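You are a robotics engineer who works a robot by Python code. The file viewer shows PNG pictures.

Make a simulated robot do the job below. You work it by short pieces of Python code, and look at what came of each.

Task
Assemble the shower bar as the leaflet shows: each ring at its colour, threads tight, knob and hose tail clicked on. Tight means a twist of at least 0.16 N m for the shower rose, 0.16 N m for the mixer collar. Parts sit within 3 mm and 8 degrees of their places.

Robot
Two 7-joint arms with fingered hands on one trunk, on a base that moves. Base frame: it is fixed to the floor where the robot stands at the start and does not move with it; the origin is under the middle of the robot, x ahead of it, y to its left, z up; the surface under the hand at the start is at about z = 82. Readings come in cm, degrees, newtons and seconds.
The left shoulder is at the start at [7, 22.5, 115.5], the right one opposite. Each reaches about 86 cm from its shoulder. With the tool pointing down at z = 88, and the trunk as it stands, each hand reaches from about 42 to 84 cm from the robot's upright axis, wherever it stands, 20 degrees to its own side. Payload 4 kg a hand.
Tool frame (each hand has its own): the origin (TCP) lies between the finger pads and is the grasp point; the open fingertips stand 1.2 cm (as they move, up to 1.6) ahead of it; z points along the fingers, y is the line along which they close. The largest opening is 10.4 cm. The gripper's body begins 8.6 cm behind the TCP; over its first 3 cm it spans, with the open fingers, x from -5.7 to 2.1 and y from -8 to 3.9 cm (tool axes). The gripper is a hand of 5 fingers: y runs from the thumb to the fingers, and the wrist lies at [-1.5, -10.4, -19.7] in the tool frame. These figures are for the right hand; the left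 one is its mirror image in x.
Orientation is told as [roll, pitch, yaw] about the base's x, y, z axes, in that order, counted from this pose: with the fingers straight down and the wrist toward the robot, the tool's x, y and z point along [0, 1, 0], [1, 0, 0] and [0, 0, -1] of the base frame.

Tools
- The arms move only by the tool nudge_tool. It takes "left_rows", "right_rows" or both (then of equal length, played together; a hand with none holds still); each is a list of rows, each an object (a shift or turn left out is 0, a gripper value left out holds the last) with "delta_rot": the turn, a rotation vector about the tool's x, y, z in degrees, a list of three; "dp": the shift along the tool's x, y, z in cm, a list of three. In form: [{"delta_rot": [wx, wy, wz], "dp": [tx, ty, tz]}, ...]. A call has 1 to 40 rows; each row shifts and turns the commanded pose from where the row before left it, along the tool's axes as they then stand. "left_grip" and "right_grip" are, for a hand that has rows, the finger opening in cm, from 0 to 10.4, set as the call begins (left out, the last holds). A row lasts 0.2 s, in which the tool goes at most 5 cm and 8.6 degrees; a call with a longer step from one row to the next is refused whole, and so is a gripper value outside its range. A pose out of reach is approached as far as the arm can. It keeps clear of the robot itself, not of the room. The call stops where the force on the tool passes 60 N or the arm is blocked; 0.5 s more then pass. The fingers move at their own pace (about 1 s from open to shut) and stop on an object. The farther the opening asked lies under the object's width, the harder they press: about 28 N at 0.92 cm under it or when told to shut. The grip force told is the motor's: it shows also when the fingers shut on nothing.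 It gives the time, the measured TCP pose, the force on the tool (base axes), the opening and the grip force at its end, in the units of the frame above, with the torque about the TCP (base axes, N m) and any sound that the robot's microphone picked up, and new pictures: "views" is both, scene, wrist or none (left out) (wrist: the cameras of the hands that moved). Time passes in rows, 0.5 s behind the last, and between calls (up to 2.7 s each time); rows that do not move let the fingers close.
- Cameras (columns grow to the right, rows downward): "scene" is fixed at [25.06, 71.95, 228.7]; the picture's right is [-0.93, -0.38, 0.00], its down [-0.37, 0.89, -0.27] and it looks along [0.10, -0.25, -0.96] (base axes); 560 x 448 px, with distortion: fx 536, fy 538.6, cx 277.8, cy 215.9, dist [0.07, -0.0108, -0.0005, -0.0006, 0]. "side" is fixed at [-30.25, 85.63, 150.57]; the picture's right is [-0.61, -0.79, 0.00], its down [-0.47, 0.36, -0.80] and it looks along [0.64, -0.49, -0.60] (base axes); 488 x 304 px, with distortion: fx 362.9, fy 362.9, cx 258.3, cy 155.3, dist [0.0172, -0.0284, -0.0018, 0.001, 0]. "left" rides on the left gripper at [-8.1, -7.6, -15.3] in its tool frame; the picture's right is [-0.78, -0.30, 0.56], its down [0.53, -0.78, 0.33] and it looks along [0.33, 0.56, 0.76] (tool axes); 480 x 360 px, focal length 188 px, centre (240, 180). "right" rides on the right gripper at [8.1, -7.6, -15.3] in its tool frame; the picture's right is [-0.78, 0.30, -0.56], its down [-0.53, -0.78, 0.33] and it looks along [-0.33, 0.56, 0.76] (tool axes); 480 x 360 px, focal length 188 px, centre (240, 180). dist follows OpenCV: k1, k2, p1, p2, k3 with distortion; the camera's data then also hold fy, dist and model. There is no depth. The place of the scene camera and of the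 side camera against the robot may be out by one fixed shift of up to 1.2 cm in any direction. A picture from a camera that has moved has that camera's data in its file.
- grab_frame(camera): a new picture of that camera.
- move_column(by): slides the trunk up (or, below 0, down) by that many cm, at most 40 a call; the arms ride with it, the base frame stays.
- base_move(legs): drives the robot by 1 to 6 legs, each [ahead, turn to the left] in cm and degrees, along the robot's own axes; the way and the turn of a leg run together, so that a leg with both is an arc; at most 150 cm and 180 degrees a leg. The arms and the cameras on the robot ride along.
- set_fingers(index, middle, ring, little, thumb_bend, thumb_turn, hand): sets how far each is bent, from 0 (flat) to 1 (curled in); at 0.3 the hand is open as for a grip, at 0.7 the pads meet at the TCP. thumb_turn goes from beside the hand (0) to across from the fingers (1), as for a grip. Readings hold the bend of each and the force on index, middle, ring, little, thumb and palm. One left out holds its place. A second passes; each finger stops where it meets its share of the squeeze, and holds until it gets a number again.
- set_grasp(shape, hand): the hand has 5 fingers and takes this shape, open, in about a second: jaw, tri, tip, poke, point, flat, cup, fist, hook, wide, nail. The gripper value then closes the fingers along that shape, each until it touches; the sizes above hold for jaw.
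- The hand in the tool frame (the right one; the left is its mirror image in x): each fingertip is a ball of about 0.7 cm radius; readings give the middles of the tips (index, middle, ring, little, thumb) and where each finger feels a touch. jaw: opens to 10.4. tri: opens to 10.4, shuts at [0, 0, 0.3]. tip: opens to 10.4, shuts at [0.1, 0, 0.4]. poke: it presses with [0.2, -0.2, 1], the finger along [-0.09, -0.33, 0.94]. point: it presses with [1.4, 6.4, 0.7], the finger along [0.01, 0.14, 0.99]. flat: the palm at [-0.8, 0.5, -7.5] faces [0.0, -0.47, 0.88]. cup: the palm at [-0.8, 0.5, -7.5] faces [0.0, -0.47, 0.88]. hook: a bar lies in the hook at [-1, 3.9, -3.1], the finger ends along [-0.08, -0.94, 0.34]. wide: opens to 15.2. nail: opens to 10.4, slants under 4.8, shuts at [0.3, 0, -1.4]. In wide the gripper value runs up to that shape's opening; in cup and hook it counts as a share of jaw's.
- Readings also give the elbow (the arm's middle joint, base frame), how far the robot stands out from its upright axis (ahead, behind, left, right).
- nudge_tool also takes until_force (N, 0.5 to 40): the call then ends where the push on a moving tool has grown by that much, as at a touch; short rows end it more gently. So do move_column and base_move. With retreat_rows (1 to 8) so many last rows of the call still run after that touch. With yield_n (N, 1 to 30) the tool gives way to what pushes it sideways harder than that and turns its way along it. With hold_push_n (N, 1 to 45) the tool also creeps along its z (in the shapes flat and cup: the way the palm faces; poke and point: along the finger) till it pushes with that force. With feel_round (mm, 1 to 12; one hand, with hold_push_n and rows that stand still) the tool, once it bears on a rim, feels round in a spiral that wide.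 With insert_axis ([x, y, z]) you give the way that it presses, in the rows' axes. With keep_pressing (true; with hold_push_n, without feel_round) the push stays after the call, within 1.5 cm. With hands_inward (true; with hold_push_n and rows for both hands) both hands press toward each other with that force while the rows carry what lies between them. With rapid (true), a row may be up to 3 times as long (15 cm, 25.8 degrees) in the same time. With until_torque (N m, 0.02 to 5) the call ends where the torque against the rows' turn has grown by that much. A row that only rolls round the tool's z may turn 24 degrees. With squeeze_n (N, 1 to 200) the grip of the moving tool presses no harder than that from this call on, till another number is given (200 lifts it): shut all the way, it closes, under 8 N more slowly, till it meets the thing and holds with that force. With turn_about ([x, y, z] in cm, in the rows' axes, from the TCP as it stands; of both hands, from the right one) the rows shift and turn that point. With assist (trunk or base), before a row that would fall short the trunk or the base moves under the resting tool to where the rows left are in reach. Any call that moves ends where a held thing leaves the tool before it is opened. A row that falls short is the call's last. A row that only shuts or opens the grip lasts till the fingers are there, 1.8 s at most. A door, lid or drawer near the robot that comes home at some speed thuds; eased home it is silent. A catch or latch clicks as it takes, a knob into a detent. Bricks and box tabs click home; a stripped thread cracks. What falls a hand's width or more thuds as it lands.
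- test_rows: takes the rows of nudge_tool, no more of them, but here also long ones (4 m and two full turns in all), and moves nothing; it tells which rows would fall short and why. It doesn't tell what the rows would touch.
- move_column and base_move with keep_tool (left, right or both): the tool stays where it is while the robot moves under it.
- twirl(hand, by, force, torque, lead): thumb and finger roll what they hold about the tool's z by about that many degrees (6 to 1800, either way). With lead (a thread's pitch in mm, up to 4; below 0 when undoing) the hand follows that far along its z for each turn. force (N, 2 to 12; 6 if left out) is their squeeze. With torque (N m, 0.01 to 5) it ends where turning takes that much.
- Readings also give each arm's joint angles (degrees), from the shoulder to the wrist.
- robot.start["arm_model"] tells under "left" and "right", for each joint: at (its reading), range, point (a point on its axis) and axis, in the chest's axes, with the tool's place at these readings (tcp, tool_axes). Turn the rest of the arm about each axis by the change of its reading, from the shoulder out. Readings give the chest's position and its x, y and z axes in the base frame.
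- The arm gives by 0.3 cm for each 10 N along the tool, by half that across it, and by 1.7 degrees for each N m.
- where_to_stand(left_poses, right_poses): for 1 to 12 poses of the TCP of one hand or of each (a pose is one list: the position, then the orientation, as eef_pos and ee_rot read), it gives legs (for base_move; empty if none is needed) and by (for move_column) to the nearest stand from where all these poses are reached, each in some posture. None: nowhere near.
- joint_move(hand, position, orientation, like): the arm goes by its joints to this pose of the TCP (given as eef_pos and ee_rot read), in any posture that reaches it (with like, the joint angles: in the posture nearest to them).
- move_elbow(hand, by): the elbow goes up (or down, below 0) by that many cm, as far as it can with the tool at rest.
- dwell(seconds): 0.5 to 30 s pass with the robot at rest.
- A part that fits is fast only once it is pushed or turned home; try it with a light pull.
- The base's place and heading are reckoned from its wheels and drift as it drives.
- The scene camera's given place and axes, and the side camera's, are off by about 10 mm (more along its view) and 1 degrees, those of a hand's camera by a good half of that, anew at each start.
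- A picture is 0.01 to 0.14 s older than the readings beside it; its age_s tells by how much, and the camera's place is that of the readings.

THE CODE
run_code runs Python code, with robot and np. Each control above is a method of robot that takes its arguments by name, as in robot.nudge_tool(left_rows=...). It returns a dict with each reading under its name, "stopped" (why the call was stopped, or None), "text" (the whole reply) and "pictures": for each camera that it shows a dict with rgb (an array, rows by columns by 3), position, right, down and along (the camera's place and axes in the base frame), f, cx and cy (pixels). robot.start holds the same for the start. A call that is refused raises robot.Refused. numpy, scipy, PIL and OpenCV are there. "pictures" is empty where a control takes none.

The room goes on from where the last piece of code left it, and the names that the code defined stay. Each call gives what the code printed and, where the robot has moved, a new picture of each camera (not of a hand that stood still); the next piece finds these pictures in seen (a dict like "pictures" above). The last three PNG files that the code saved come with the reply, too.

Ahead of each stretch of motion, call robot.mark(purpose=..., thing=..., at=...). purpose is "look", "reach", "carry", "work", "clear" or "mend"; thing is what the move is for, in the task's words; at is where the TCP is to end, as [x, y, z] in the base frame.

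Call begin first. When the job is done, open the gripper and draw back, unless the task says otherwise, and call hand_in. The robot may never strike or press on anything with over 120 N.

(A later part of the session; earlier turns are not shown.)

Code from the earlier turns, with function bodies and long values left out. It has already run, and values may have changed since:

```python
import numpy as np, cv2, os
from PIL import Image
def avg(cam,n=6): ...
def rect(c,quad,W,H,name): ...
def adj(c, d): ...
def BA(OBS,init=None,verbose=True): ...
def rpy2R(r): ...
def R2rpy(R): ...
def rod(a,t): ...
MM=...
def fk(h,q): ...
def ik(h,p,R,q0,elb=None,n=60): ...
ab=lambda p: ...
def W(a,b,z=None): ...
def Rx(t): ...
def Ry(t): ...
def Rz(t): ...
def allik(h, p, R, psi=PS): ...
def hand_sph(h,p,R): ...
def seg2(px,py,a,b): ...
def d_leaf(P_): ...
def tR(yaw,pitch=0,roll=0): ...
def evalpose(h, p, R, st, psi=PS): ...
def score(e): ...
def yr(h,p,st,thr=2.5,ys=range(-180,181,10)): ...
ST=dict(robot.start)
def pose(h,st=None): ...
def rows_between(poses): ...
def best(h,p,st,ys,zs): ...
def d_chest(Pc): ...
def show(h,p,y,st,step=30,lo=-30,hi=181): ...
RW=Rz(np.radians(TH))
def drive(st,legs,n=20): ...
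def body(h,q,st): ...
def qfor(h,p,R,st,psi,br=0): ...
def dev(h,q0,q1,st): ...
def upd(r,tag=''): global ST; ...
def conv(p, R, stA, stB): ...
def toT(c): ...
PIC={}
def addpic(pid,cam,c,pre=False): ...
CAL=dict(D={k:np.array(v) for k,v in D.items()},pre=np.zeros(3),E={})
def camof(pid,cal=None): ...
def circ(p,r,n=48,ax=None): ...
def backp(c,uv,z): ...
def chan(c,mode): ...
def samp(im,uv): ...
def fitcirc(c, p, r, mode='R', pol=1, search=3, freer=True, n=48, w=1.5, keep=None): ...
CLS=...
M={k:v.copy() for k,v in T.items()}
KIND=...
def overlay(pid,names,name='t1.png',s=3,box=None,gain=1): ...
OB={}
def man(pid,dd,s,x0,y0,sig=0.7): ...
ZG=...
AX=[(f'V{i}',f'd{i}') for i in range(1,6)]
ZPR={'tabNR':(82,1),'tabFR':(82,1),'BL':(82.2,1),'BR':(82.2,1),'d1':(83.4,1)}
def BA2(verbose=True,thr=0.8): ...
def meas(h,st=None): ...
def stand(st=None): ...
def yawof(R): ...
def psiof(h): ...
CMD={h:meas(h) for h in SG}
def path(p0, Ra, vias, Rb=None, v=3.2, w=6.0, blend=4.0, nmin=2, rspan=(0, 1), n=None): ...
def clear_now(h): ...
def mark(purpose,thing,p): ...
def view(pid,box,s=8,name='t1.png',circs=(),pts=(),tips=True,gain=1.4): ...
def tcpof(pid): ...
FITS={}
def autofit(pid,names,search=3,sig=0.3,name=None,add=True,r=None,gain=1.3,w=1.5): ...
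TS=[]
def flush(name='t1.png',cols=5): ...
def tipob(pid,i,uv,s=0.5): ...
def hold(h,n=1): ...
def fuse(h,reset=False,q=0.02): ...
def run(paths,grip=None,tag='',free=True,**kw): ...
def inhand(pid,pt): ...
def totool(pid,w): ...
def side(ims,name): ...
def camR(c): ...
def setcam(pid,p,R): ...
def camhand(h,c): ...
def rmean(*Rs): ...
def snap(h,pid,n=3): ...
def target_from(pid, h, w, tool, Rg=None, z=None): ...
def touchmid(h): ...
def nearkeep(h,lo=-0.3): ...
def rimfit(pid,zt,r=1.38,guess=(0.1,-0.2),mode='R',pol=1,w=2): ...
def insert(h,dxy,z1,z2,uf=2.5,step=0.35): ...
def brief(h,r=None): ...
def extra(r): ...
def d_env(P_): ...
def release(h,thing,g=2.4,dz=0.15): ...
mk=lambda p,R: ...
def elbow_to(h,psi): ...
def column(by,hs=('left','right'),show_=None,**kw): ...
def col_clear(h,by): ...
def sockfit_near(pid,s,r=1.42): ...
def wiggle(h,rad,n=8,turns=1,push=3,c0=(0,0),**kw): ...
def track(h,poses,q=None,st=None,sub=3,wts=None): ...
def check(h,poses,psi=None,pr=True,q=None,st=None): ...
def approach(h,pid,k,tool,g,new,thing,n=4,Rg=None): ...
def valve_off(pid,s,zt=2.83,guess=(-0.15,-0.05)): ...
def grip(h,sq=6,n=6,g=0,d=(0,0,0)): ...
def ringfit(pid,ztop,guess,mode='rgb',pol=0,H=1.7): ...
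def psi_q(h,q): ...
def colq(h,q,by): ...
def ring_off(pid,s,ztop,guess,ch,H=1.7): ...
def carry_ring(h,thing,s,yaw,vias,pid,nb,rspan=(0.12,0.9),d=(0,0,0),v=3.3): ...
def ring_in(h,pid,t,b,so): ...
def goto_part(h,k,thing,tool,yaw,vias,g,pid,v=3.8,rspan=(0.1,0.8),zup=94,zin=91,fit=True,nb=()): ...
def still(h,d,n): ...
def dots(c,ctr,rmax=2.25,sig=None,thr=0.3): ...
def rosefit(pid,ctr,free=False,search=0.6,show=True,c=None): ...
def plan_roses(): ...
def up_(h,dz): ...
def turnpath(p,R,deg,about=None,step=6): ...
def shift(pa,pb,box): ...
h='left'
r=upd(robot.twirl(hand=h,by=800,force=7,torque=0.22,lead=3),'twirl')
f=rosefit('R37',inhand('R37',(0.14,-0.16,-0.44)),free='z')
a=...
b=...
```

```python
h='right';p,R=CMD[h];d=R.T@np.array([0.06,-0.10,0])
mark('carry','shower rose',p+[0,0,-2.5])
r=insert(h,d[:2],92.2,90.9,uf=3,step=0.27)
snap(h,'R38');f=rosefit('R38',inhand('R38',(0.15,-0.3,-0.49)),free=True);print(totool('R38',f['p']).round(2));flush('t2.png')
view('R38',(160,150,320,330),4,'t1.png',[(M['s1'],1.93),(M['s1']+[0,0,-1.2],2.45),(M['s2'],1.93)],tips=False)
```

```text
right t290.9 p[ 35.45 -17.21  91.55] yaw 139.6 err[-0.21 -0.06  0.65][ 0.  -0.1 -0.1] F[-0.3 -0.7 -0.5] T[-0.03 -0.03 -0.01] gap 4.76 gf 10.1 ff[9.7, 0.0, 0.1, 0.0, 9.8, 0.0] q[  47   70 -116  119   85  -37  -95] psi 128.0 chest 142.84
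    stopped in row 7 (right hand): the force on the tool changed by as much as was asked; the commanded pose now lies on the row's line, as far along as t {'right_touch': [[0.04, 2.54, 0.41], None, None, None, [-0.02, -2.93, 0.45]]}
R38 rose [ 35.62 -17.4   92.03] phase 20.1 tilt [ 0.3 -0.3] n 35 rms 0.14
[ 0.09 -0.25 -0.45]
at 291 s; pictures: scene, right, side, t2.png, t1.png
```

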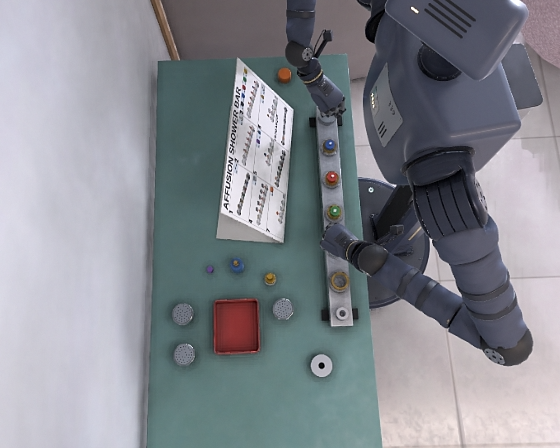

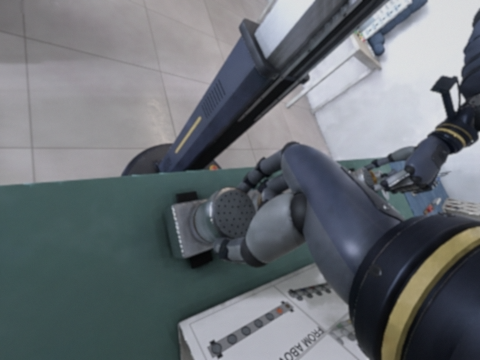

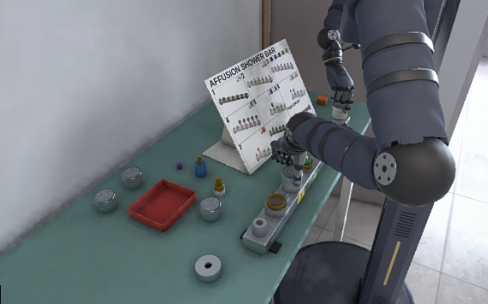

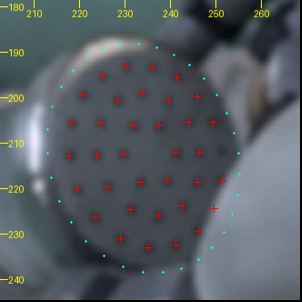

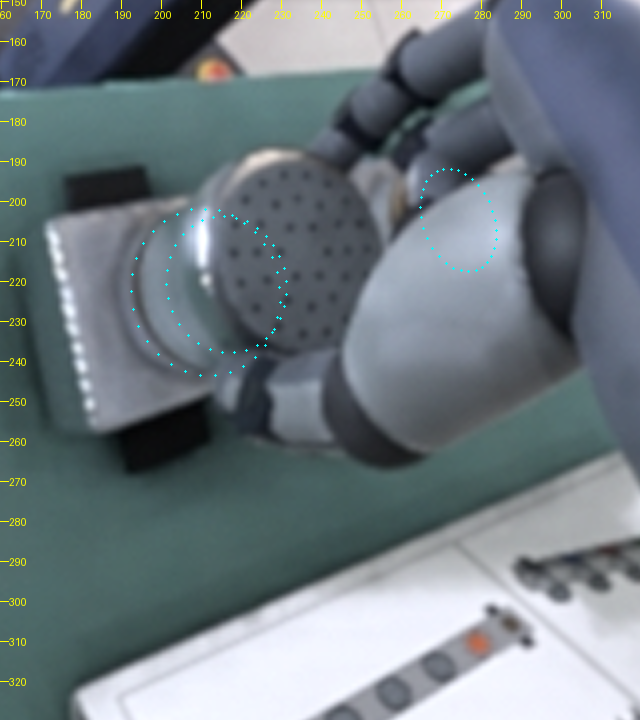

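```python
h='right';p,R=CMD[h]
mark('work','shower rose',p+[0,0,-0.5])
def screw(h,by=1200,tq=0.22,lead=2,force=7,calls=2):
    tot=0
    for i in range(calls):
        r=upd(robot.twirl(hand=h,by=by if i==0 else 600,force=force,torque=tq,lead=lead),'twirl');fuse(h,True);brief(h);tot+=r['fingers rolled']
        print('   rolled',r['fingers rolled'],'strokes',r['strokes'],'|',r.get('stopped'))
        if r.get('stopped'): break
    return tot,r
tot,r=screw(h,calls=1)
snap(h,'R39');f=rosefit('R39',inhand('R39',(0.1,-0.25,-0.4)),free=True);print(totool('R39',f['p']).round(2));flush('t2.png')
view('R39',(160,150,320,330),4,'t1.png',[(M['s1']+[0,0,-1.2],2.45),(M['s2'],1.93)],tips=False)
```

```text
right t394.6 p[ 34.5  -13.99  91.33] yaw -139.8 err[0. 0. 0.][0. 0. 0.] F[0.5 0.2 0.5] T[ 0.02  0.   -0.02] gap 0.03 gf 19.7 ff[0.0, 0.0, 0.0, 0.0, 0.0, 0.0] q[  51   40 -121  120   65  -80 -118] psi 90.0 chest 142.84
   rolled 942.0 strokes 33 | the grip shut on nothing
R39 rose [ 35.31 -14.05  92.42] phase 28.4 tilt [3.6 3.3] n 9 rms 0.25
[ 0.56 -0.6  -1.11]
at 395 s; pictures: scene, right, side, t2.png, t1.png
```

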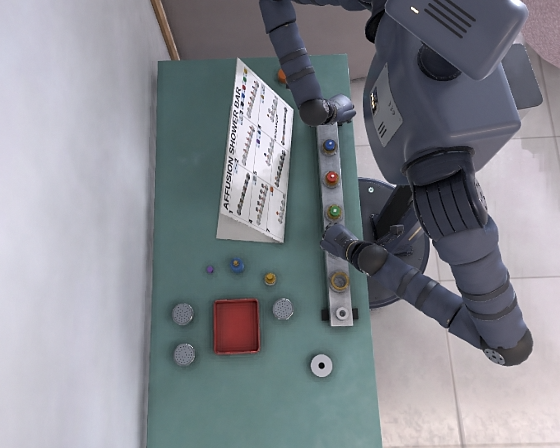

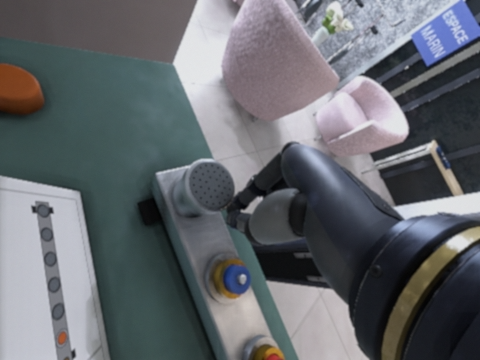

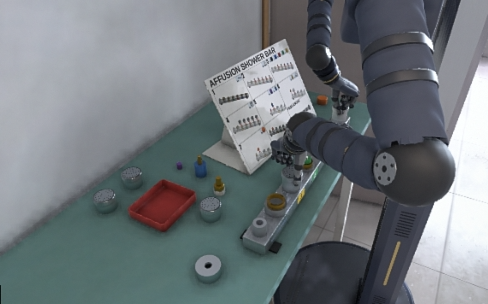

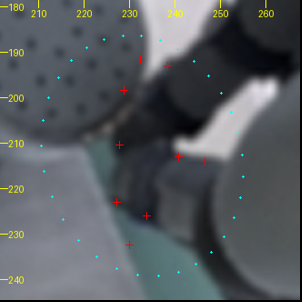

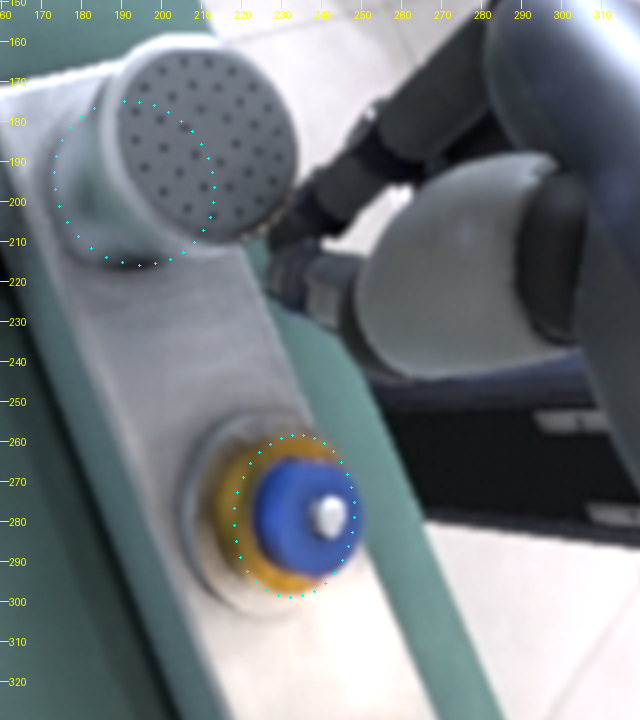

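```python
print(r['text'])
f=rosefit('R39',M['s1']+[0,0,3.45],free=True);print(totool('R39',f['p']).round(2))
f=rosefit('R39',f['p'],free='z',show=False)
autofit('R39',['knob'],search=3,add=False)
flush('t2.png')
for cam in ['scene','side']:
    print(cam,[k for k in PIC if PIC[k].get('cam',k)==cam or k==cam])
sc=avg('scene',4)
A=PIC['scene']['c']['rgb'];B=sc['rgb']
ims=[Image.fromarray(np.clip(x[40:400,260:400],0,255).astype(np.uint8)).resize((420,1080),Image.LANCZOS) for x in (A,B)]
side(ims,'t1.png')
```

```text
time: 394.6
left_eef_pos: [22.53, 35.14, 91.39]
left_ee_rot: [0.5, 0.2, -25.8]
left_ft_force: [-0.4, -0.8, 1.0]
left_mean force: [-0.1, -0.18, -0.03]
left_torque: [0.03, 0.0, 0.0]
left_finger_gap: 6.28
left_grasp_force: 0.0
left_shape: tip
left_bend: [0.46, 0.93, 0.95, 0.96, 0.45, 1.0]
left_finger forces: [0.0, 0.0, 0.0, 0.1, 0.0, 0.1]
left_fingertips: [[0.0, 3.79, 0.42], [0.96, -0.41, -4.74], [2.38, -0.65, -5.5], [3.67, -0.9, -6.17], [0.04, -3.9, 0.32]]
left_joint angles: [-31.7, 47.0, -33.3, 125.6, 22.8, -36.4, -14.9]
left_elbow: [-14.11, 48.65, 121.9]
right_eef_pos: [37.19, 1.61, 91.33]
right_ee_rot: [-0.8, 0.3, -115.2]
right_ft_force: [0.4, 0.4, 0.5]
right_mean force: [0.05, 0.16, -0.02]
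right_torque: [0.02, 0.01, -0.02]
right_finger_gap: 0.03
right_grasp_force: 19.7
right_shape: tip
right_bend: [0.7, 1.0, 1.0, 1.0, 0.71, 1.0]
right_finger forces: [0.0, 0.0, 0.0, 0.0, 0.0, 0.0]
right_fingertips: [[0.21, 0.24, 0.41], [-0.88, -0.31, -5.92], [-2.54, -0.47, -6.52], [-3.69, -0.61, -6.97], [-0.19, -0.46, 0.16]]
right_joint angles: [50.8, 39.8, -121.3, 120.2, 65.0, -80.4, -118.4]
right_elbow: [59.98, -7.69, 125.42]
trunk travel left (down, up): [-92.3, 1.7]
robot x, y, heading: [14.2, 12.58, 33.4]
stands out: [34.2, 27.0, 53.8, 49.9]
chest position: [14.38, 12.36, 142.84]
chest axes: [[0.8337, 0.5522, -0.0001], [-0.5522, 0.8337, 0.0], [0.0, 0.0001, 1.0]]
fingers rolled: 942.0
strokes: 33
stopped: the grip shut on nothing
R39 rose [ 35.77 -17.41  91.41] phase 27.6 tilt [-0.1  0.5] n 33 rms 0.13
[ 3.44  1.23 -0.15]
R39 rose [ 35.79 -17.41  91.43] phase 27.6 tilt [0. 0.] n 33 rms 0.1
R39 knob d [-0.11  0.02] r 1.959 rms 0.18 n 22 uv [ 8.5 80.9]
scene ['scene']
side ['side']
at 395 s; pictures: t2.png, t1.png
```

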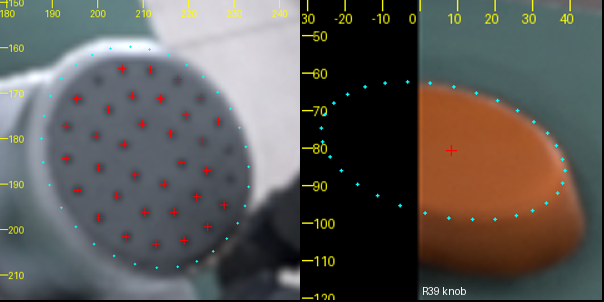

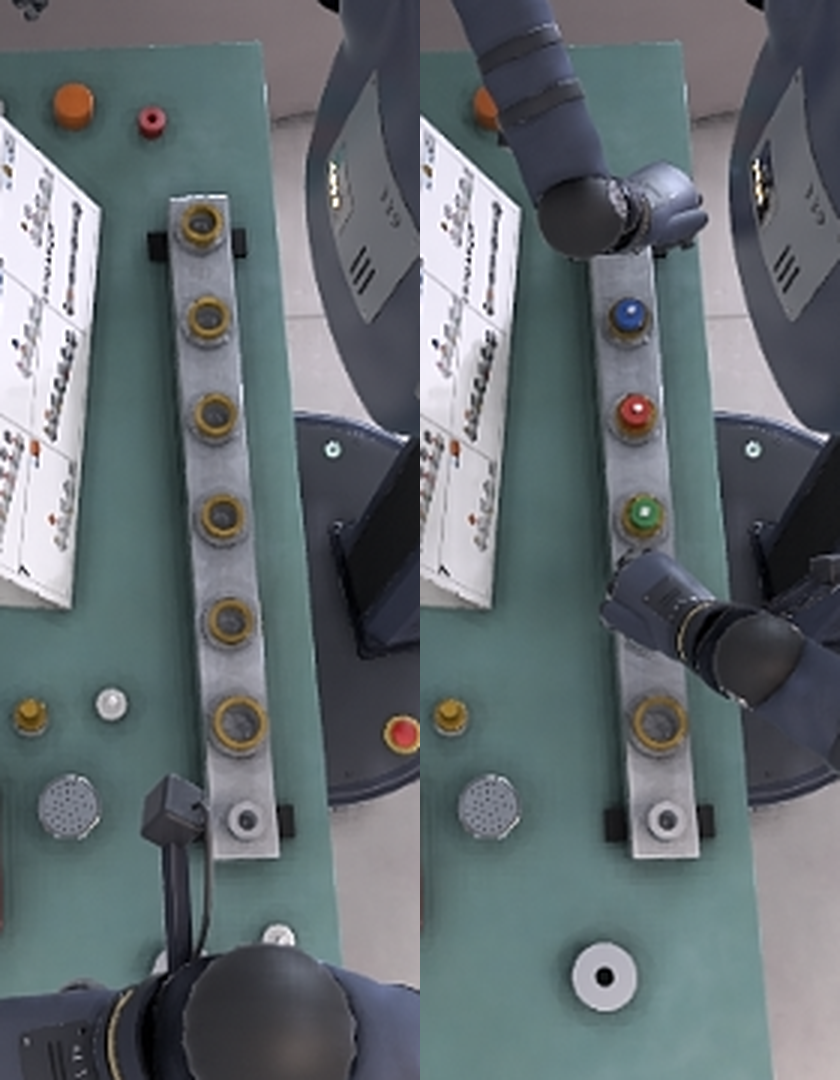

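```python
print(sorted({k[1] for k in OB if k[0] in('L20','L21','L22','L23','L24','L25')}))
Image.fromarray(np.clip(camof('L29')['rgb'],0,255).astype(np.uint8)).resize((1440,1080),Image.LANCZOS).save('t1.png')
PIC['sc2']=dict(PIC['scene']);PIC['sc2']['c']=sc
def shift2(A,B,box):
    A=A.astype(np.float32).mean(2);B=B.astype(np.float32).mean(2);u0,v0,u1,v1=box
    W=np.array([[1,0,u0],[0,1,v0]],np.float32)
    cc,W=cv2.findTransformECC(A[v0:v1,u0:u1].copy(),B,W,cv2.MOTION_TRANSLATION,(3,100,1e-6),None,1);return (W[:,2]-[u0,v0]).round(2),round(cc,3)
del PIC['sc2']
for box in [(232,65,265,120),(255,110,290,160),(220,190,280,245),(325,295,360,330)]:
    print(box,shift2(PIC['scene']['c']['rgb'],sc['rgb'],box))
print(MM['right']['rng'])
```

```text
['R2', 'mix', 'pur', 's5', 'yel']
(232, 65, 265, 120) (array([-0.02, -0.01]), 0.961)
(255, 110, 290, 160) (array([-0.01, -0.02]), 0.986)
(220, 190, 280, 245) (array([-0.01,  0.06]), 0.962)
(325, 295, 360, 330) (array([ 0.11, -0.09]), 0.965)
[[ -66.  170.]
 [ -23.  147.]
 [-147.  147.]
 [   2.  144.]
 [-164.  164.]
 [-115.  115.]
 [-172.  172.]]
at 395 s; pictures: t1.png
```

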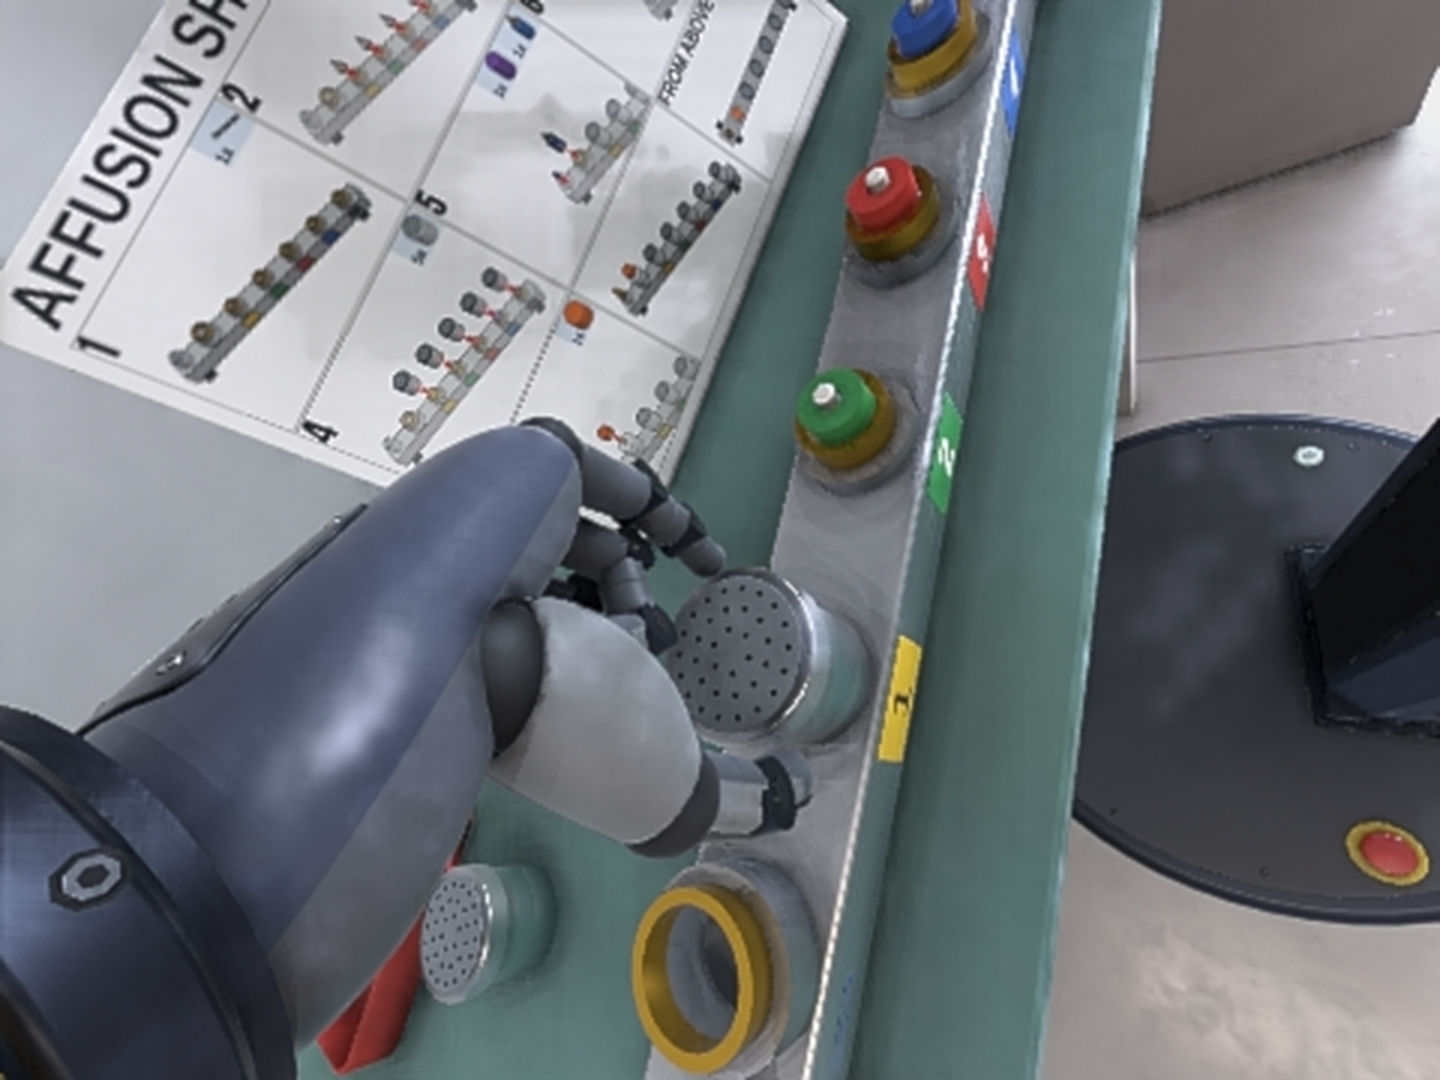

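```python
CLS['stem']=(0.38,'B',1)
for i in range(1,6): M[f'st{i}']=np.r_[M[f's{i}'][:2],89.47];KIND[f'st{i}']='stem'
AX+= [('st2','s2'),('st3','s3'),('st4','s4')] if False else []
CLS['stem']=(0.38,'R',1)
autofit('L26',['st4'],search=2,w=1.2);autofit('L27',['st4'],search=2,w=1.2);autofit('L28',['st4'],search=2,w=1.2);autofit('L29',['st4'],search=2,w=1.2)
flush('t1.png')
f=rosefit('L29',M['R5'],free=False);OB[('L29','R5')]=(f['uv'],0.25)
flush('t2.png')
print(ZG,AX,ZPR)
```

```text
L26 st4 d [ 0.09 -0.04] r 0.42 rms 0.14 n 48 uv [311.8 145.9]
L27 st4 d [-0.05 -0.12] r 0.404 rms 0.17 n 38 uv [304.8 135.4]
L28 st4 d [-0.08 -0.07] r 0.43 rms 0.17 n 45 uv [305.  133.9]
L29 st4 d [ 0.15 -0.2 ] r 0.431 rms 0.14 n 48 uv [274.1 130.6]
L29 rose [50.55 38.83 86.39] phase 37.3 tilt [0. 0.] n 35 rms 0.13
[['yel', 'blue', 'green', 'red', 'black'], ['R1', 'R2', 'R3', 'R4', 'R5'], ['V1', 'V2', 'V3', 'V4', 'V5'], ['d1', 'd2', 'd3', 'd4', 'd5', 'd2b'], ['s1', 's2', 's3', 's4', 's5'], ['barFR', 'barNR']] [('V1', 'd1'), ('V2', 'd2'), ('V3', 'd3'), ('V4', 'd4'), ('V5', 'd5')] {'tabNR': (82, 1), 'tabFR': (82, 1), 'BL': (82.2, 1), 'BR': (82.2, 1), 'd1': (83.4, 1), 's1': (88.16, 0.07)}
at 395 s; pictures: t1.png, t2.png
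```

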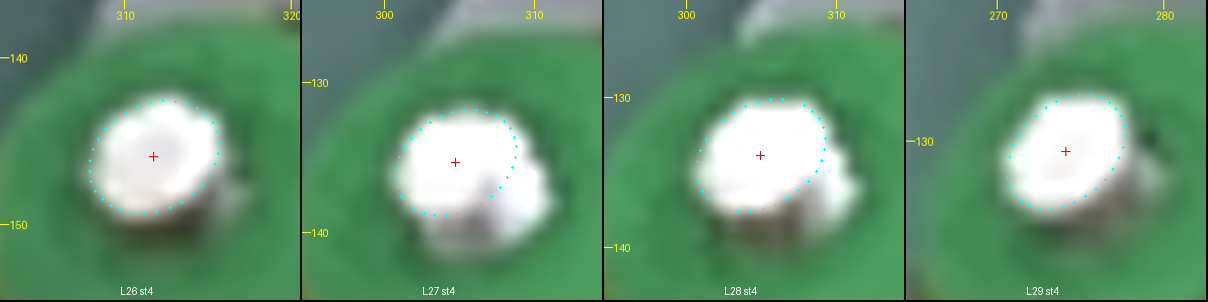

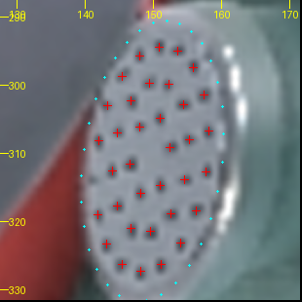

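```python
for k in ['st1','st2','st3','st4','st5']: pass
AX.append(('st4','s4'));ZPR['st4']=(89.47,0.08)
BA2(verbose=False)
for pid,g in [('L27',3.8),('L28',3.6),('L29',3.2)]:
    f=rosefit(pid,M['s5']+[0,0,g],free='z',show=False);print('   tcp',tcpof(pid)[0].round(2))
print({k:M[k].round(2) for k in ['s1','s2','s3','s4','s5','st4','mix','inlet','R5']})
h='right';p,R=CMD[h]
for yaw in [200,185,170]:
    Rg=tR(yaw);tgt=np.r_[M['s1'][:2],90.95]-Rg@np.array([0.05,-0.12,0])
    ps=path(p,R,[p+R@np.array([-0.3,0,0])+[0,0,2.8],np.r_[tgt[:2],94],tgt],Rg,v=1.5,blend=1.5,rspan=(0.2,0.8));ck=check(h,ps)
    ps2=turnpath(tgt,Rg,-60,step=6);Q=track(h,ps2,ck[3],stand());print(np.round(Q[::2]).astype(int))
```

```text
L27 rose [35.12 22.59 91.99] phase 48.7 tilt [0. 0.] n 36 rms 0.09
   tcp [35.02 22.58 91.59]
L28 rose [35.1  22.61 91.81] phase 31.3 tilt [0. 0.] n 36 rms 0.08
   tcp [35.04 22.67 91.44]
L29 rose [35.13 22.61 91.4 ] phase 55.1 tilt [0. 0.] n 36 rms 0.09
   tcp [35.12 22.58 91.22]
{'s1': array([ 35.77, -17.43,  88.14]), 's2': array([35.62, -7.42, 88.14]), 's3': array([35.47,  2.58, 88.14]), 's4': array([35.32, 12.59, 88.14]), 's5': array([35.16, 22.6 , 88.14]), 'st4': array([35.31, 12.59, 89.55]), 'mix': array([35.02, 32.11, 89.38]), 'inlet': array([34.89, 40.61, 89.17]), 'R5': array([50.41, 38.75, 86.34])}
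check right 8 rows; hand 9.2 arm 11.5 self 10.3 end q [  50   52 -118  118   70  -71 -117] margin [116  63  26  19  93  33  54] | every row is in reach
[[  50   52 -118  118   70  -71 -117]
 [  49   56 -115  118   74  -66 -113]
 [  47   60 -113  118   77  -60 -109]
 [  46   63 -112  117   80  -53 -105]
 [  43   67 -110  117   83  -46 -101]
 [  41   70 -109  118   85  -38  -96]]
check right 12 rows; hand 10.1 arm 10.4 self 10.5 end q [  49   57 -115  118   75  -64 -112] margin [115  63  26  19  89  33  54] | every row is in reach
[[  49   57 -115  118   75  -64 -112]
 [  47   60 -113  117   78  -58 -108]
 [  45   64 -111  117   81  -51 -104]
 [  43   68 -110  117   83  -44 -100]
 [  40   71 -109  118   85  -36  -95]
 [  38   74 -109  118   86  -28  -89]]
check right 16 rows; hand 9.8 arm 9.9 self 10.6 end q [  46   61 -112  117   78  -56 -107] margin [112  63  26  19  86  33  54] | every row is in reach
[[  46   61 -112  117   78  -56 -107]
 [  44   65 -111  117   81  -50 -103]
 [  42   69 -110  117   84  -42  -99]
 [  40   72 -109  118   85  -34  -94]
 [  37   74 -109  118   86  -26  -88]
 [  34   76 -109  119   83  -17  -78]]
at 395 s; pictures: scene, side
```

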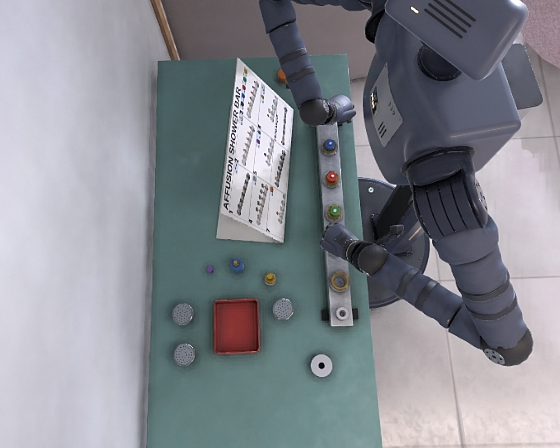

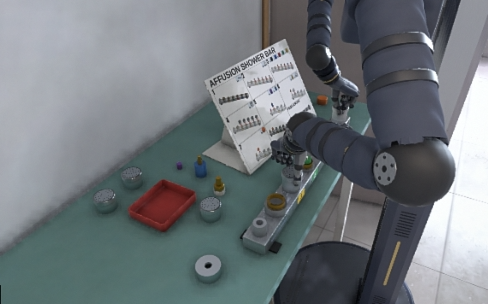

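```python
h='right';p,R=CMD[h];Rg=tR(205)
w=np.r_[M['s1'][:2],91.42];tgt=w-Rg@np.array([0.05,-0.12,-0.45])
via=p+R@np.array([-0.45,1.25,0.1])
ps=[(p,R),(p+R@np.array([-0.45,0.3,0]),R),(p+R@np.array([-0.5,0.8,0.05]),R)]+path(via,R,[tgt],Rg,n=6)
ck=check(h,ps)
mark('mend','shower rose',tgt)
r=run({h:ps},grip=7.4,until_force=6)
snap(h,'R40');f=rosefit('R40',w,free='z');print(totool('R40',f['p']).round(2),ST['right_fingertips']);flush('t2.png')
```

```text
check right 9 rows; hand 9.0 arm 12.0 self 11.6 end q [  51   50 -119  119   69  -73 -118] margin [116  62  25  23  95  35  54] | every row is in reach
right t397.3 p[ 35.58 -17.44  90.94] yaw -154.9 err[-0.06 -0.01 -0.03][-0.3 -0.   0.1] F[0.2 0.1 0.1] T[-0.01  0.    0.02] gap 7.36 gf 0.0 ff[0.1, 0.1, 0.0, 0.0, 0.1, 0.1] q[  51   50 -119  119   69  -74 -118] psi 103.0 chest 142.84
R40 rose [ 35.67 -17.38  91.36] phase 27.8 tilt [0. 0.] n 30 rms 0.12
[-0.02 -0.07 -0.44] [[0.04, 4.38, 0.36], [-0.95, -0.37, -4.68], [-2.51, -0.73, -5.51], [-3.66, -0.82, -6.22], [0.0, -4.49, 0.31]]
at 397 s; pictures: scene, right, side, t2.png
```

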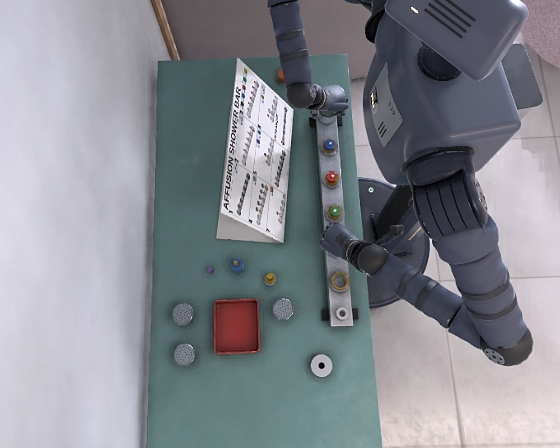

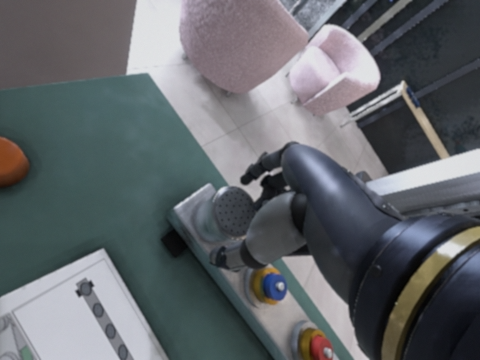

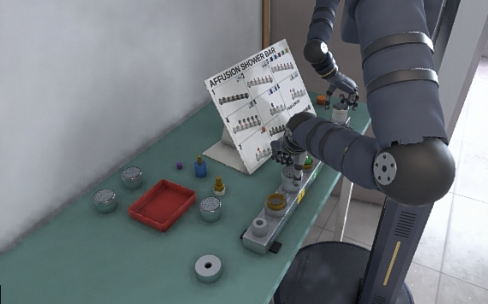

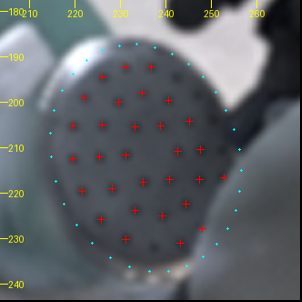

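```python
h='right'
mark('work','shower rose',CMD[h][0])
r=grip(h,sq=16,n=4,d=(-0.04,0.02,0));print(ST.get('right_touch'),ST['right_fingertips'])
p,R=CMD[h];ctr=p+R@np.array([0.02,-0.09,0])
ps=turnpath(p,R,-40,about=ctr,step=2)
r=run({h:ps},until_torque=0.2);print(r['stopped']);print(ST.get('right_touch'),ST['right_fingertips'])
snap(h,'R41');f=rosefit('R41',w,free='z');print(totool('R41',f['p']).round(2));flush('t2.png')
```

```text
right t399.6 p[ 35.57 -17.42  90.99] yaw -154.9 err[-0.   -0.    0.04][-0.2 -0.1  0.1] F[-0.6 -2.2  0.2] T[0.01 0.02 0.06] gap 4.73 gf 16.0 ff[15.2, 0.0, 0.0, 0.0, 13.7, 0.0] q[  51   50 -119  119   69  -74 -118] psi 103.0 chest 142.84
     {'right_touch': [[-0.1, 2.54, 0.41], None, None, None, [-0.03, -2.87, 0.39]]}
[[-0.1, 2.54, 0.41], None, None, None, [-0.03, -2.87, 0.39]] [[0.04, 2.96, 0.37], [-0.87, -0.44, -5.59], [-2.49, -0.71, -6.37], [-3.59, -0.75, -6.96], [-0.02, -3.47, 0.28]]
right t401.2 p[ 35.42 -17.25  90.88] yaw -161.5 err[-0.15  0.1  -0.09][ 0.1  0.2 33.4] F[-0.6  1.6  0. ] T[0.01 0.05 0.26] gap 4.67 gf 16.0 ff[14.3, 0.0, 0.0, 0.0, 15.4, 0.0] q[  50   52 -117  118   71  -71 -116] psi 105.0 chest 142.76
    stopped in row 5 (right hand): the torque grew by the amount asked; the commanded pose is now the measured one {'right_touch': [[0.1, 2.55, 0.44], None, None, None, [-0.08, -2.84, 0.38]]}
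stopped in row 5 (right hand): the torque grew by the amount asked; the commanded pose is now the measured one
[[0.1, 2.55, 0.44], None, None, None, [-0.08, -2.84, 0.38]] [[0.07, 3.02, 0.4], [-0.85, -0.33, -5.8], [-2.52, -0.42, -6.57], [-3.67, -0.6, -6.97], [-0.18, -3.38, 0.29]]
R41 rose [ 35.65 -17.3   91.38] phase 27.7 tilt [0. 0.] n 35 rms 0.14
[ 0.11 -0.17 -0.46]
at 401 s; pictures: scene, right, side, t2.png
```

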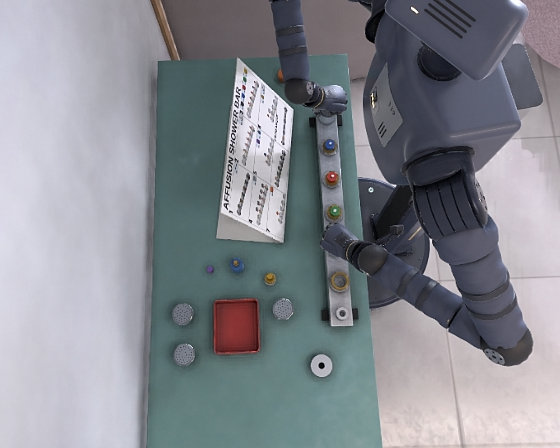

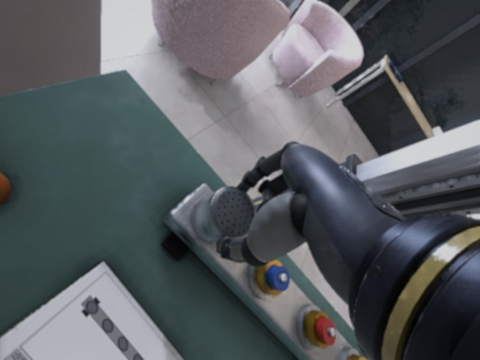

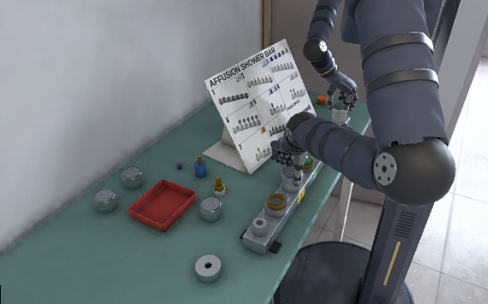

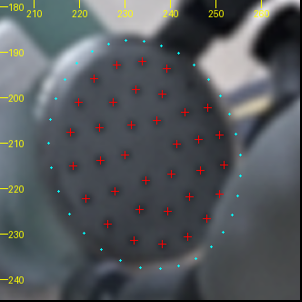

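```python
def tz(h): return float((RW.T@np.array(ST[h+'_torque']))[2])
def tighten(h,ctr_tool,d=(0,0,0),tq=0.23,sq=16,deg=40,step=2):
    r=grip(h,sq=sq,n=3,d=d);t0=tz(h)
    p,R=CMD[h];ctr=p+R@np.array([ctr_tool[0]-d[0],ctr_tool[1]-d[1],0])
    y0=yawof(R)
    r=run({h:turnpath(p,R,-deg,about=ctr,step=step)},until_torque=float(np.clip(tq-t0,0.05,0.33)))
    print('   twist before',round(t0,2),'after',round(tz(h),2),'wrist turned',round(y0-yawof(meas(h)[1]),1));return r
h='left';mark('work','shower rose',CMD[h][0]+[0,0,-0.25])
r=tighten(h,(0.02,-0.03),d=(0.03,0.03,0.25),tq=0.24)
snap(h,'L30');f=rosefit('L30',M['s5']+[0,0,3.26],free='z');print(totool('L30',f['p']).round(2));flush('t2.png')
```

```text
left t402.3 p[35.14 22.62 90.96] yaw -50.3 err[-0.    0.04 -0.18][-0.2 -0.2  0.1] F[ 0.5 -0.8  0.9] T[-0.04 -0.01  0.01] gap 5.02 gf 16.6 ff[8.0, 0.1, 0.0, 0.0, 7.0, 0.0] q[-32  47 -34 125  23 -36 -15] psi 65.0 chest 142.76
     {'left_touch': [[-0.07, 2.84, 0.5], None, None, None, [-0.03, -2.65, 0.35]], 'right_touch': [[0.04, 2.54, 0.39], None, None, None, [-0.06, -2.94, 0.27]]}
left t403.8 p[35.28 22.71 91.05] yaw -57.5 err[0.17 0.13 0.  ][ 0.   0.  32.8] F[ 0.8 -0.2  1.5] T[-0.   -0.01  0.26] gap 4.71 gf 15.8 ff[14.5, 0.1, 0.0, 0.0, 14.6, 0.1] q[-26  51 -39 124  29 -36 -21] psi 71.0 chest 142.77
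    stopped in row 5 (left hand): the torque grew by the amount asked; the commanded pose is now the measured one {'left_touch': [[0.13, 2.79, 0.52], None, None, None, [-0.33, -2.72, 0.42]], 'right_touch': [[0.07, 2.47, 0.4], None, None, None, [0.09, -2.94, 0.36]]}
   twist before 0.01 after 0.26 wrist turned 7.2
L30 rose [35.26 22.62 91.36] phase 55.2 tilt [0. 0.] n 35 rms 0.06
[-0.08  0.02 -0.35]
at 404 s; pictures: scene, left, side, t2.png
```

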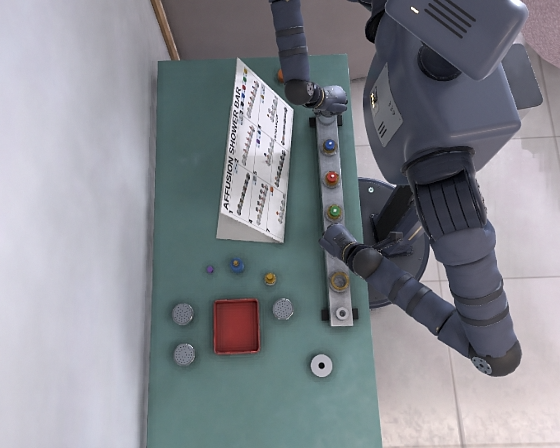

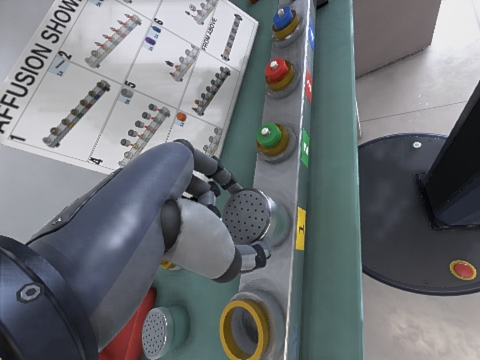

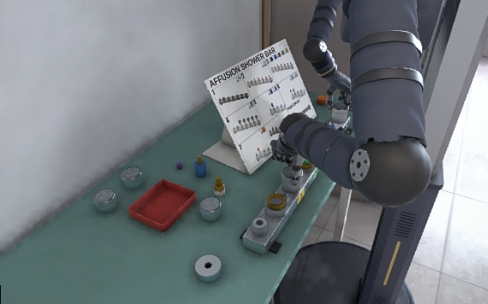

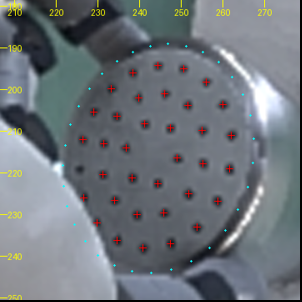

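```python
h='right';p,R=CMD[h]
for yaw in [190,170,150,130]:
    Rg=tR(yaw);tgt=np.r_[M['knob'][:2],90]
    ps=path(p,R,[np.r_[p[:2],95],np.r_[41,-29,95],tgt],Rg,v=3.2,rspan=(0.15,0.9));ck=check(h,ps)
    ps2=path(tgt,Rg,[np.r_[tgt[:2],83.8]]);c2=check(h,ps2,q=ck[3])
    for y2 in [110,130]:
        ps3=path(*ps2[-1],[np.r_[tgt[:2],92],[38,-26,98],[35,25,99],[35,32.1,94]],tR(y2));c3=check(h,ps3,q=c2[3])
h='left';p,R=CMD[h]
for yaw in [-50,-40,-25]:
    Rg=tR(yaw);tgt=np.r_[M['R5'][:2],88.6]
    ps=path(p,R,[np.r_[p[:2],95],np.r_[tgt[:2],93],tgt],Rg,v=3.2,rspan=(0.15,0.9));ck=check(h,ps)
    ps2=path(tgt,Rg,[np.r_[tgt[:2],85.9]]);c2=check(h,ps2,q=ck[3])
    ps3=path(*ps2[-1],[np.r_[tgt[:2],96],[39,18,97.5],[35.6,-7.4,96.5],[35.6,-7.4,91]],tR(-70));c3=check(h,ps3,q=c2[3])
```

```text
check right 10 rows; hand 2.8 arm 2.8 self 13.7 end q [  57   68 -114   94   90  -70 -154] margin [111  74  30  19  74  41  18] | every row is in reach
check right 4 rows; hand 2.3 arm 2.3 self 17.7 end q [  51   59 -115   82   92  -64 -158] margin [113  79  32  50  72  45  14] | not tested
check right 28 rows; hand 2.3 arm 2.3 self 1.7 end q [ 35  -6 -95  86  40 -52  -8] margin [101  17  32  15  71  45  14] | not tested
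check right 28 rows; hand 2.3 arm 2.3 self 1.4 end q [ 42 -10 -98  78  64 -51 -35] margin [108  13  32  15  72  44  14] | not tested
check right 10 rows; hand 5.7 arm 5.7 self 13.7 end q [  55   70 -111   90  102  -66 -149] margin [113  71  30  20  62  42  23] | every row is in reach
check right 4 rows; hand 5.5 arm 5.9 self 18.1 end q [  48   61 -112   77  106  -61 -155] margin [114  77  35  54  58  49  17] | not tested
check right 28 rows; hand 5.5 arm 5.9 self 1.7 end q [ 35  -6 -95  86  40 -52  -8] margin [101  17  35  13  58  50  17] | not tested
check right 28 rows; hand 5.5 arm 5.9 self 1.4 end q [ 43 -10 -98  78  64 -51 -35] margin [109  13  34  14  58  49  17] | not tested
check right 13 rows; hand 5.6 arm 7.7 self 14.0 end q [  53   73 -109   88  114  -60 -144] margin [114  68  30  19  50  42  28] | every row is in reach
check right 4 rows; hand 4.0 arm 9.5 self 18.4 end q [  46   64 -109   74  119  -56 -151] margin [112  74  37  56  45  55  21] | not tested
check right 28 rows; hand 4.0 arm 9.1 self 1.7 end q [ 35  -6 -95  86  40 -52  -8] margin [101  17  35  12  45  56  21] | not tested
check right 28 rows; hand 4.0 arm 9.4 self 1.4 end q [ 43 -10 -98  78  64 -51 -35] margin [109  13  35  13  45  55  21] | not tested
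check right 18 rows; hand 4.1 arm 8.5 self 13.7 end q [  50   77 -108   87  126  -53 -139] margin [115  65  30  19  38  42  33] | every row is in reach
check right 4 rows; hand 3.2 arm 12.9 self 18.8 end q [  43   67 -108   73  133  -50 -148] margin [109  70  38  57  31  62  24] | not tested
check right 28 rows; hand 3.2 arm 9.3 self 1.7 end q [ 35  -6 -95  86  40 -52  -8] margin [101  17  35  10  31  56  24] | not tested
check right 28 rows; hand 3.2 arm 9.3 self 1.4 end q [ 43 -10 -98  78  64 -51 -35] margin [109  13  36  12  31  59  24] | not tested
check left 11 rows; hand 11.9 arm 29.3 self 12.8 end q [  0  57 -39  96  80 -34 -53] margin [ 40  74 108  14  84  76 119] | every row is in reach
check left 2 rows; hand 14.2 arm 28.8 self 16.8 end q [  1  53 -39  91  82 -33 -58] margin [ 66  76 108  48  82  81 114] | not tested
check left 22 rows; hand 9.6 arm 22.7 self 4.5 end q [ -9   6 -67 104   2 -59 -14] margin [ 54  28  80  11  82  46 114] | not tested
check left 11 rows; hand 12.0 arm 29.3 self 12.8 end q [ -4  56 -36  99  68 -30 -35] margin [ 40  74 108  14  96  76 137] | every row is in reach
check left 2 rows; hand 14.7 arm 28.5 self 16.8 end q [ -3  53 -38  94  70 -28 -40] margin [ 62  76 109  45  94  85 132] | not tested
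check left 22 rows; hand 9.6 arm 22.7 self 4.5 end q [ -9   5 -67 104   2 -59 -15] margin [ 51  28  80  10  94  47 132] | not tested
check left 11 rows; hand 12.2 arm 28.5 self 12.8 end q [-13  51 -26 103  45 -31 -10] margin [ 40  74 108  14 119  76 151] | every row is in reach
check left 2 rows; hand 15.6 arm 27.6 self 16.0 end q [-11  48 -28  98  46 -28 -13] margin [ 53  71 119  41 118  84 159] | not tested
check left 22 rows; hand 9.6 arm 22.7 self 4.3 end q [-10   5 -66 104   2 -59 -16] margin [ 45  27  81   9 113  47 156] | not tested
at 404 s; pictures: scene, side
```

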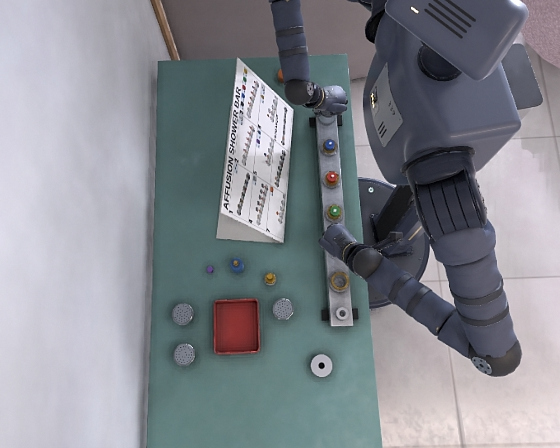

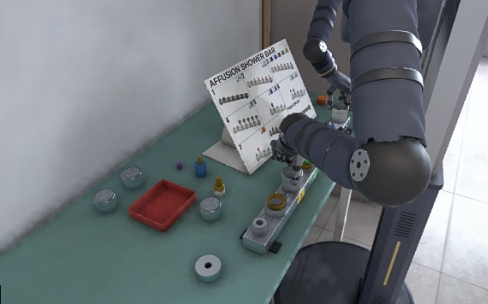

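```python
pl,Rl=CMD['left'];pr,Rr=CMD['right']
mark('clear','shower rose',pl+[0,0,3])
run({'left':[(pl,Rl),(pl,Rl),(pl+[0,0,0.15],Rl)],'right':[(pr,Rr),(pr,Rr),(pr+[0,0,0.15],Rr)]},grip=7.3)
pl,Rl=CMD['left'];pr,Rr=CMD['right']
Rg=tR(-40);tgt=np.r_[M['R5'][:2],88.4]-Rg@np.array([-0.03,-0.05,0])
psl=path(pl,Rl,[np.r_[pl[:2],95.5],np.r_[tgt[:2],93.5],tgt],Rg,rspan=(0.15,0.85),n=12,blend=3)
tr=np.r_[M['knob'][:2],89]
psr=path(pr,Rr,[np.r_[pr[:2],95.5],np.r_[42,-30,95],np.r_[tr[:2],92.5],tr],tR(165),rspan=(0.15,0.85),n=12,blend=3)
c1=check('left',psl);c2=check('right',psr)
print([q[0].round(1).tolist() for q in psl[:5]],[q[0].round(1).tolist() for q in psr[:5]])
assert c1[2] and c2[2] and c2[0]>3 and c2[1]>3
mark('reach','shower rose',tgt)
run({'left':psl,'right':psr})
snap('left','L31');f=rosefit('L31',M['R5'],free='z');print(totool('L31',f['p']).round(2));OB[('L31','R5')]=(f['uv'],0.2)
snap('right','R42');autofit('R42',['knob'],search=3);print(totool('R42',FITS[('R42','knob')]['p']).round(2));flush('t2.png')
```

```text
left t405.5 p[35.31 22.61 91.1 ] yaw -58.0 err[ 0.03 -0.1  -0.1 ][ 0.1 -0.1 -0.5] F[ 0.2  0.1 -1.3] T[-0.    0.02  0.01] gap 7.54 gf 0.1 ff[0.1, 0.1, 0.1, 0.0, 0.0, 0.0] q[-25  51 -39 125  30 -36 -21] psi 71.0 chest 142.76
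right t405.5 p[ 35.49 -17.19  91.13] yaw -161.5 err[0.06 0.06 0.1 ][ 0.2  0.1 -0. ] F[ 0.5 -0.  -0.4] T[-0.05  0.02  0.  ] gap 7.34 gf 0.0 ff[0.0, 0.0, 0.1, 0.1, 0.0, 0.0] q[  50   52 -117  119   71  -71 -116] psi 104.0 chest 142.76
check left 12 rows; hand 12.2 arm 29.2 self 12.5 end q [ -4  56 -36  99  68 -30 -35] margin [ 40  74 108  13  96  76 137] | every row is in reach
check right 12 rows; hand 6.4 arm 6.9 self 13.6 end q [  54   70 -111   88  105  -64 -149] margin [112  69  30  18  59  41  23] | every row is in reach
[[35.3, 22.7, 91.1], [35.3, 22.7, 92.1], [35.4, 22.8, 94.1], [37.1, 24.6, 95.2], [39.2, 26.8, 95.0]] [[35.5, -17.2, 91.1], [35.5, -17.2, 92.0], [35.5, -17.3, 93.8], [36.5, -19.2, 95.4], [37.7, -21.7, 95.3]]
left t408.4 p[50.44 38.69 88.37] yaw -40.1 err[-0.03 -0.05 -0.03][ 0.1  0.1 -0.1] F[-0.1  0.5  0.1] T[ 0.01 -0.   -0.01] gap 7.54 gf 0.0 ff[0.1, 0.0, 0.0, 0.1, 0.0, 0.0] q[ -4  56 -36  99  67 -30 -35] psi 85.0 chest 142.83
right t408.4 p[ 47.82 -33.55  88.97] yaw 165.0 err[-0.03 -0.09 -0.03][0.3 0.1 0. ] F[ 0.   0.3 -0.7] T[-0.02  0.02  0.  ] gap 7.34 gf 0.1 ff[0.1, 0.0, 0.0, 0.0, 0.0, 0.0] q[  53   69 -110   87  106  -64 -150] psi 130.0 chest 142.83
L31 rose [50.34 38.81 86.33] phase 37.1 tilt [0. 0.] n 36 rms 0.06
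[ 0.03 -0.15  2.05]
R42 knob d [-0.1   0.21] r 1.994 rms 0.27 n 41 uv [214.6 219.2]
[-0.2   0.15  4.84]
at 408 s; pictures: scene, right, left, side, t2.png
```

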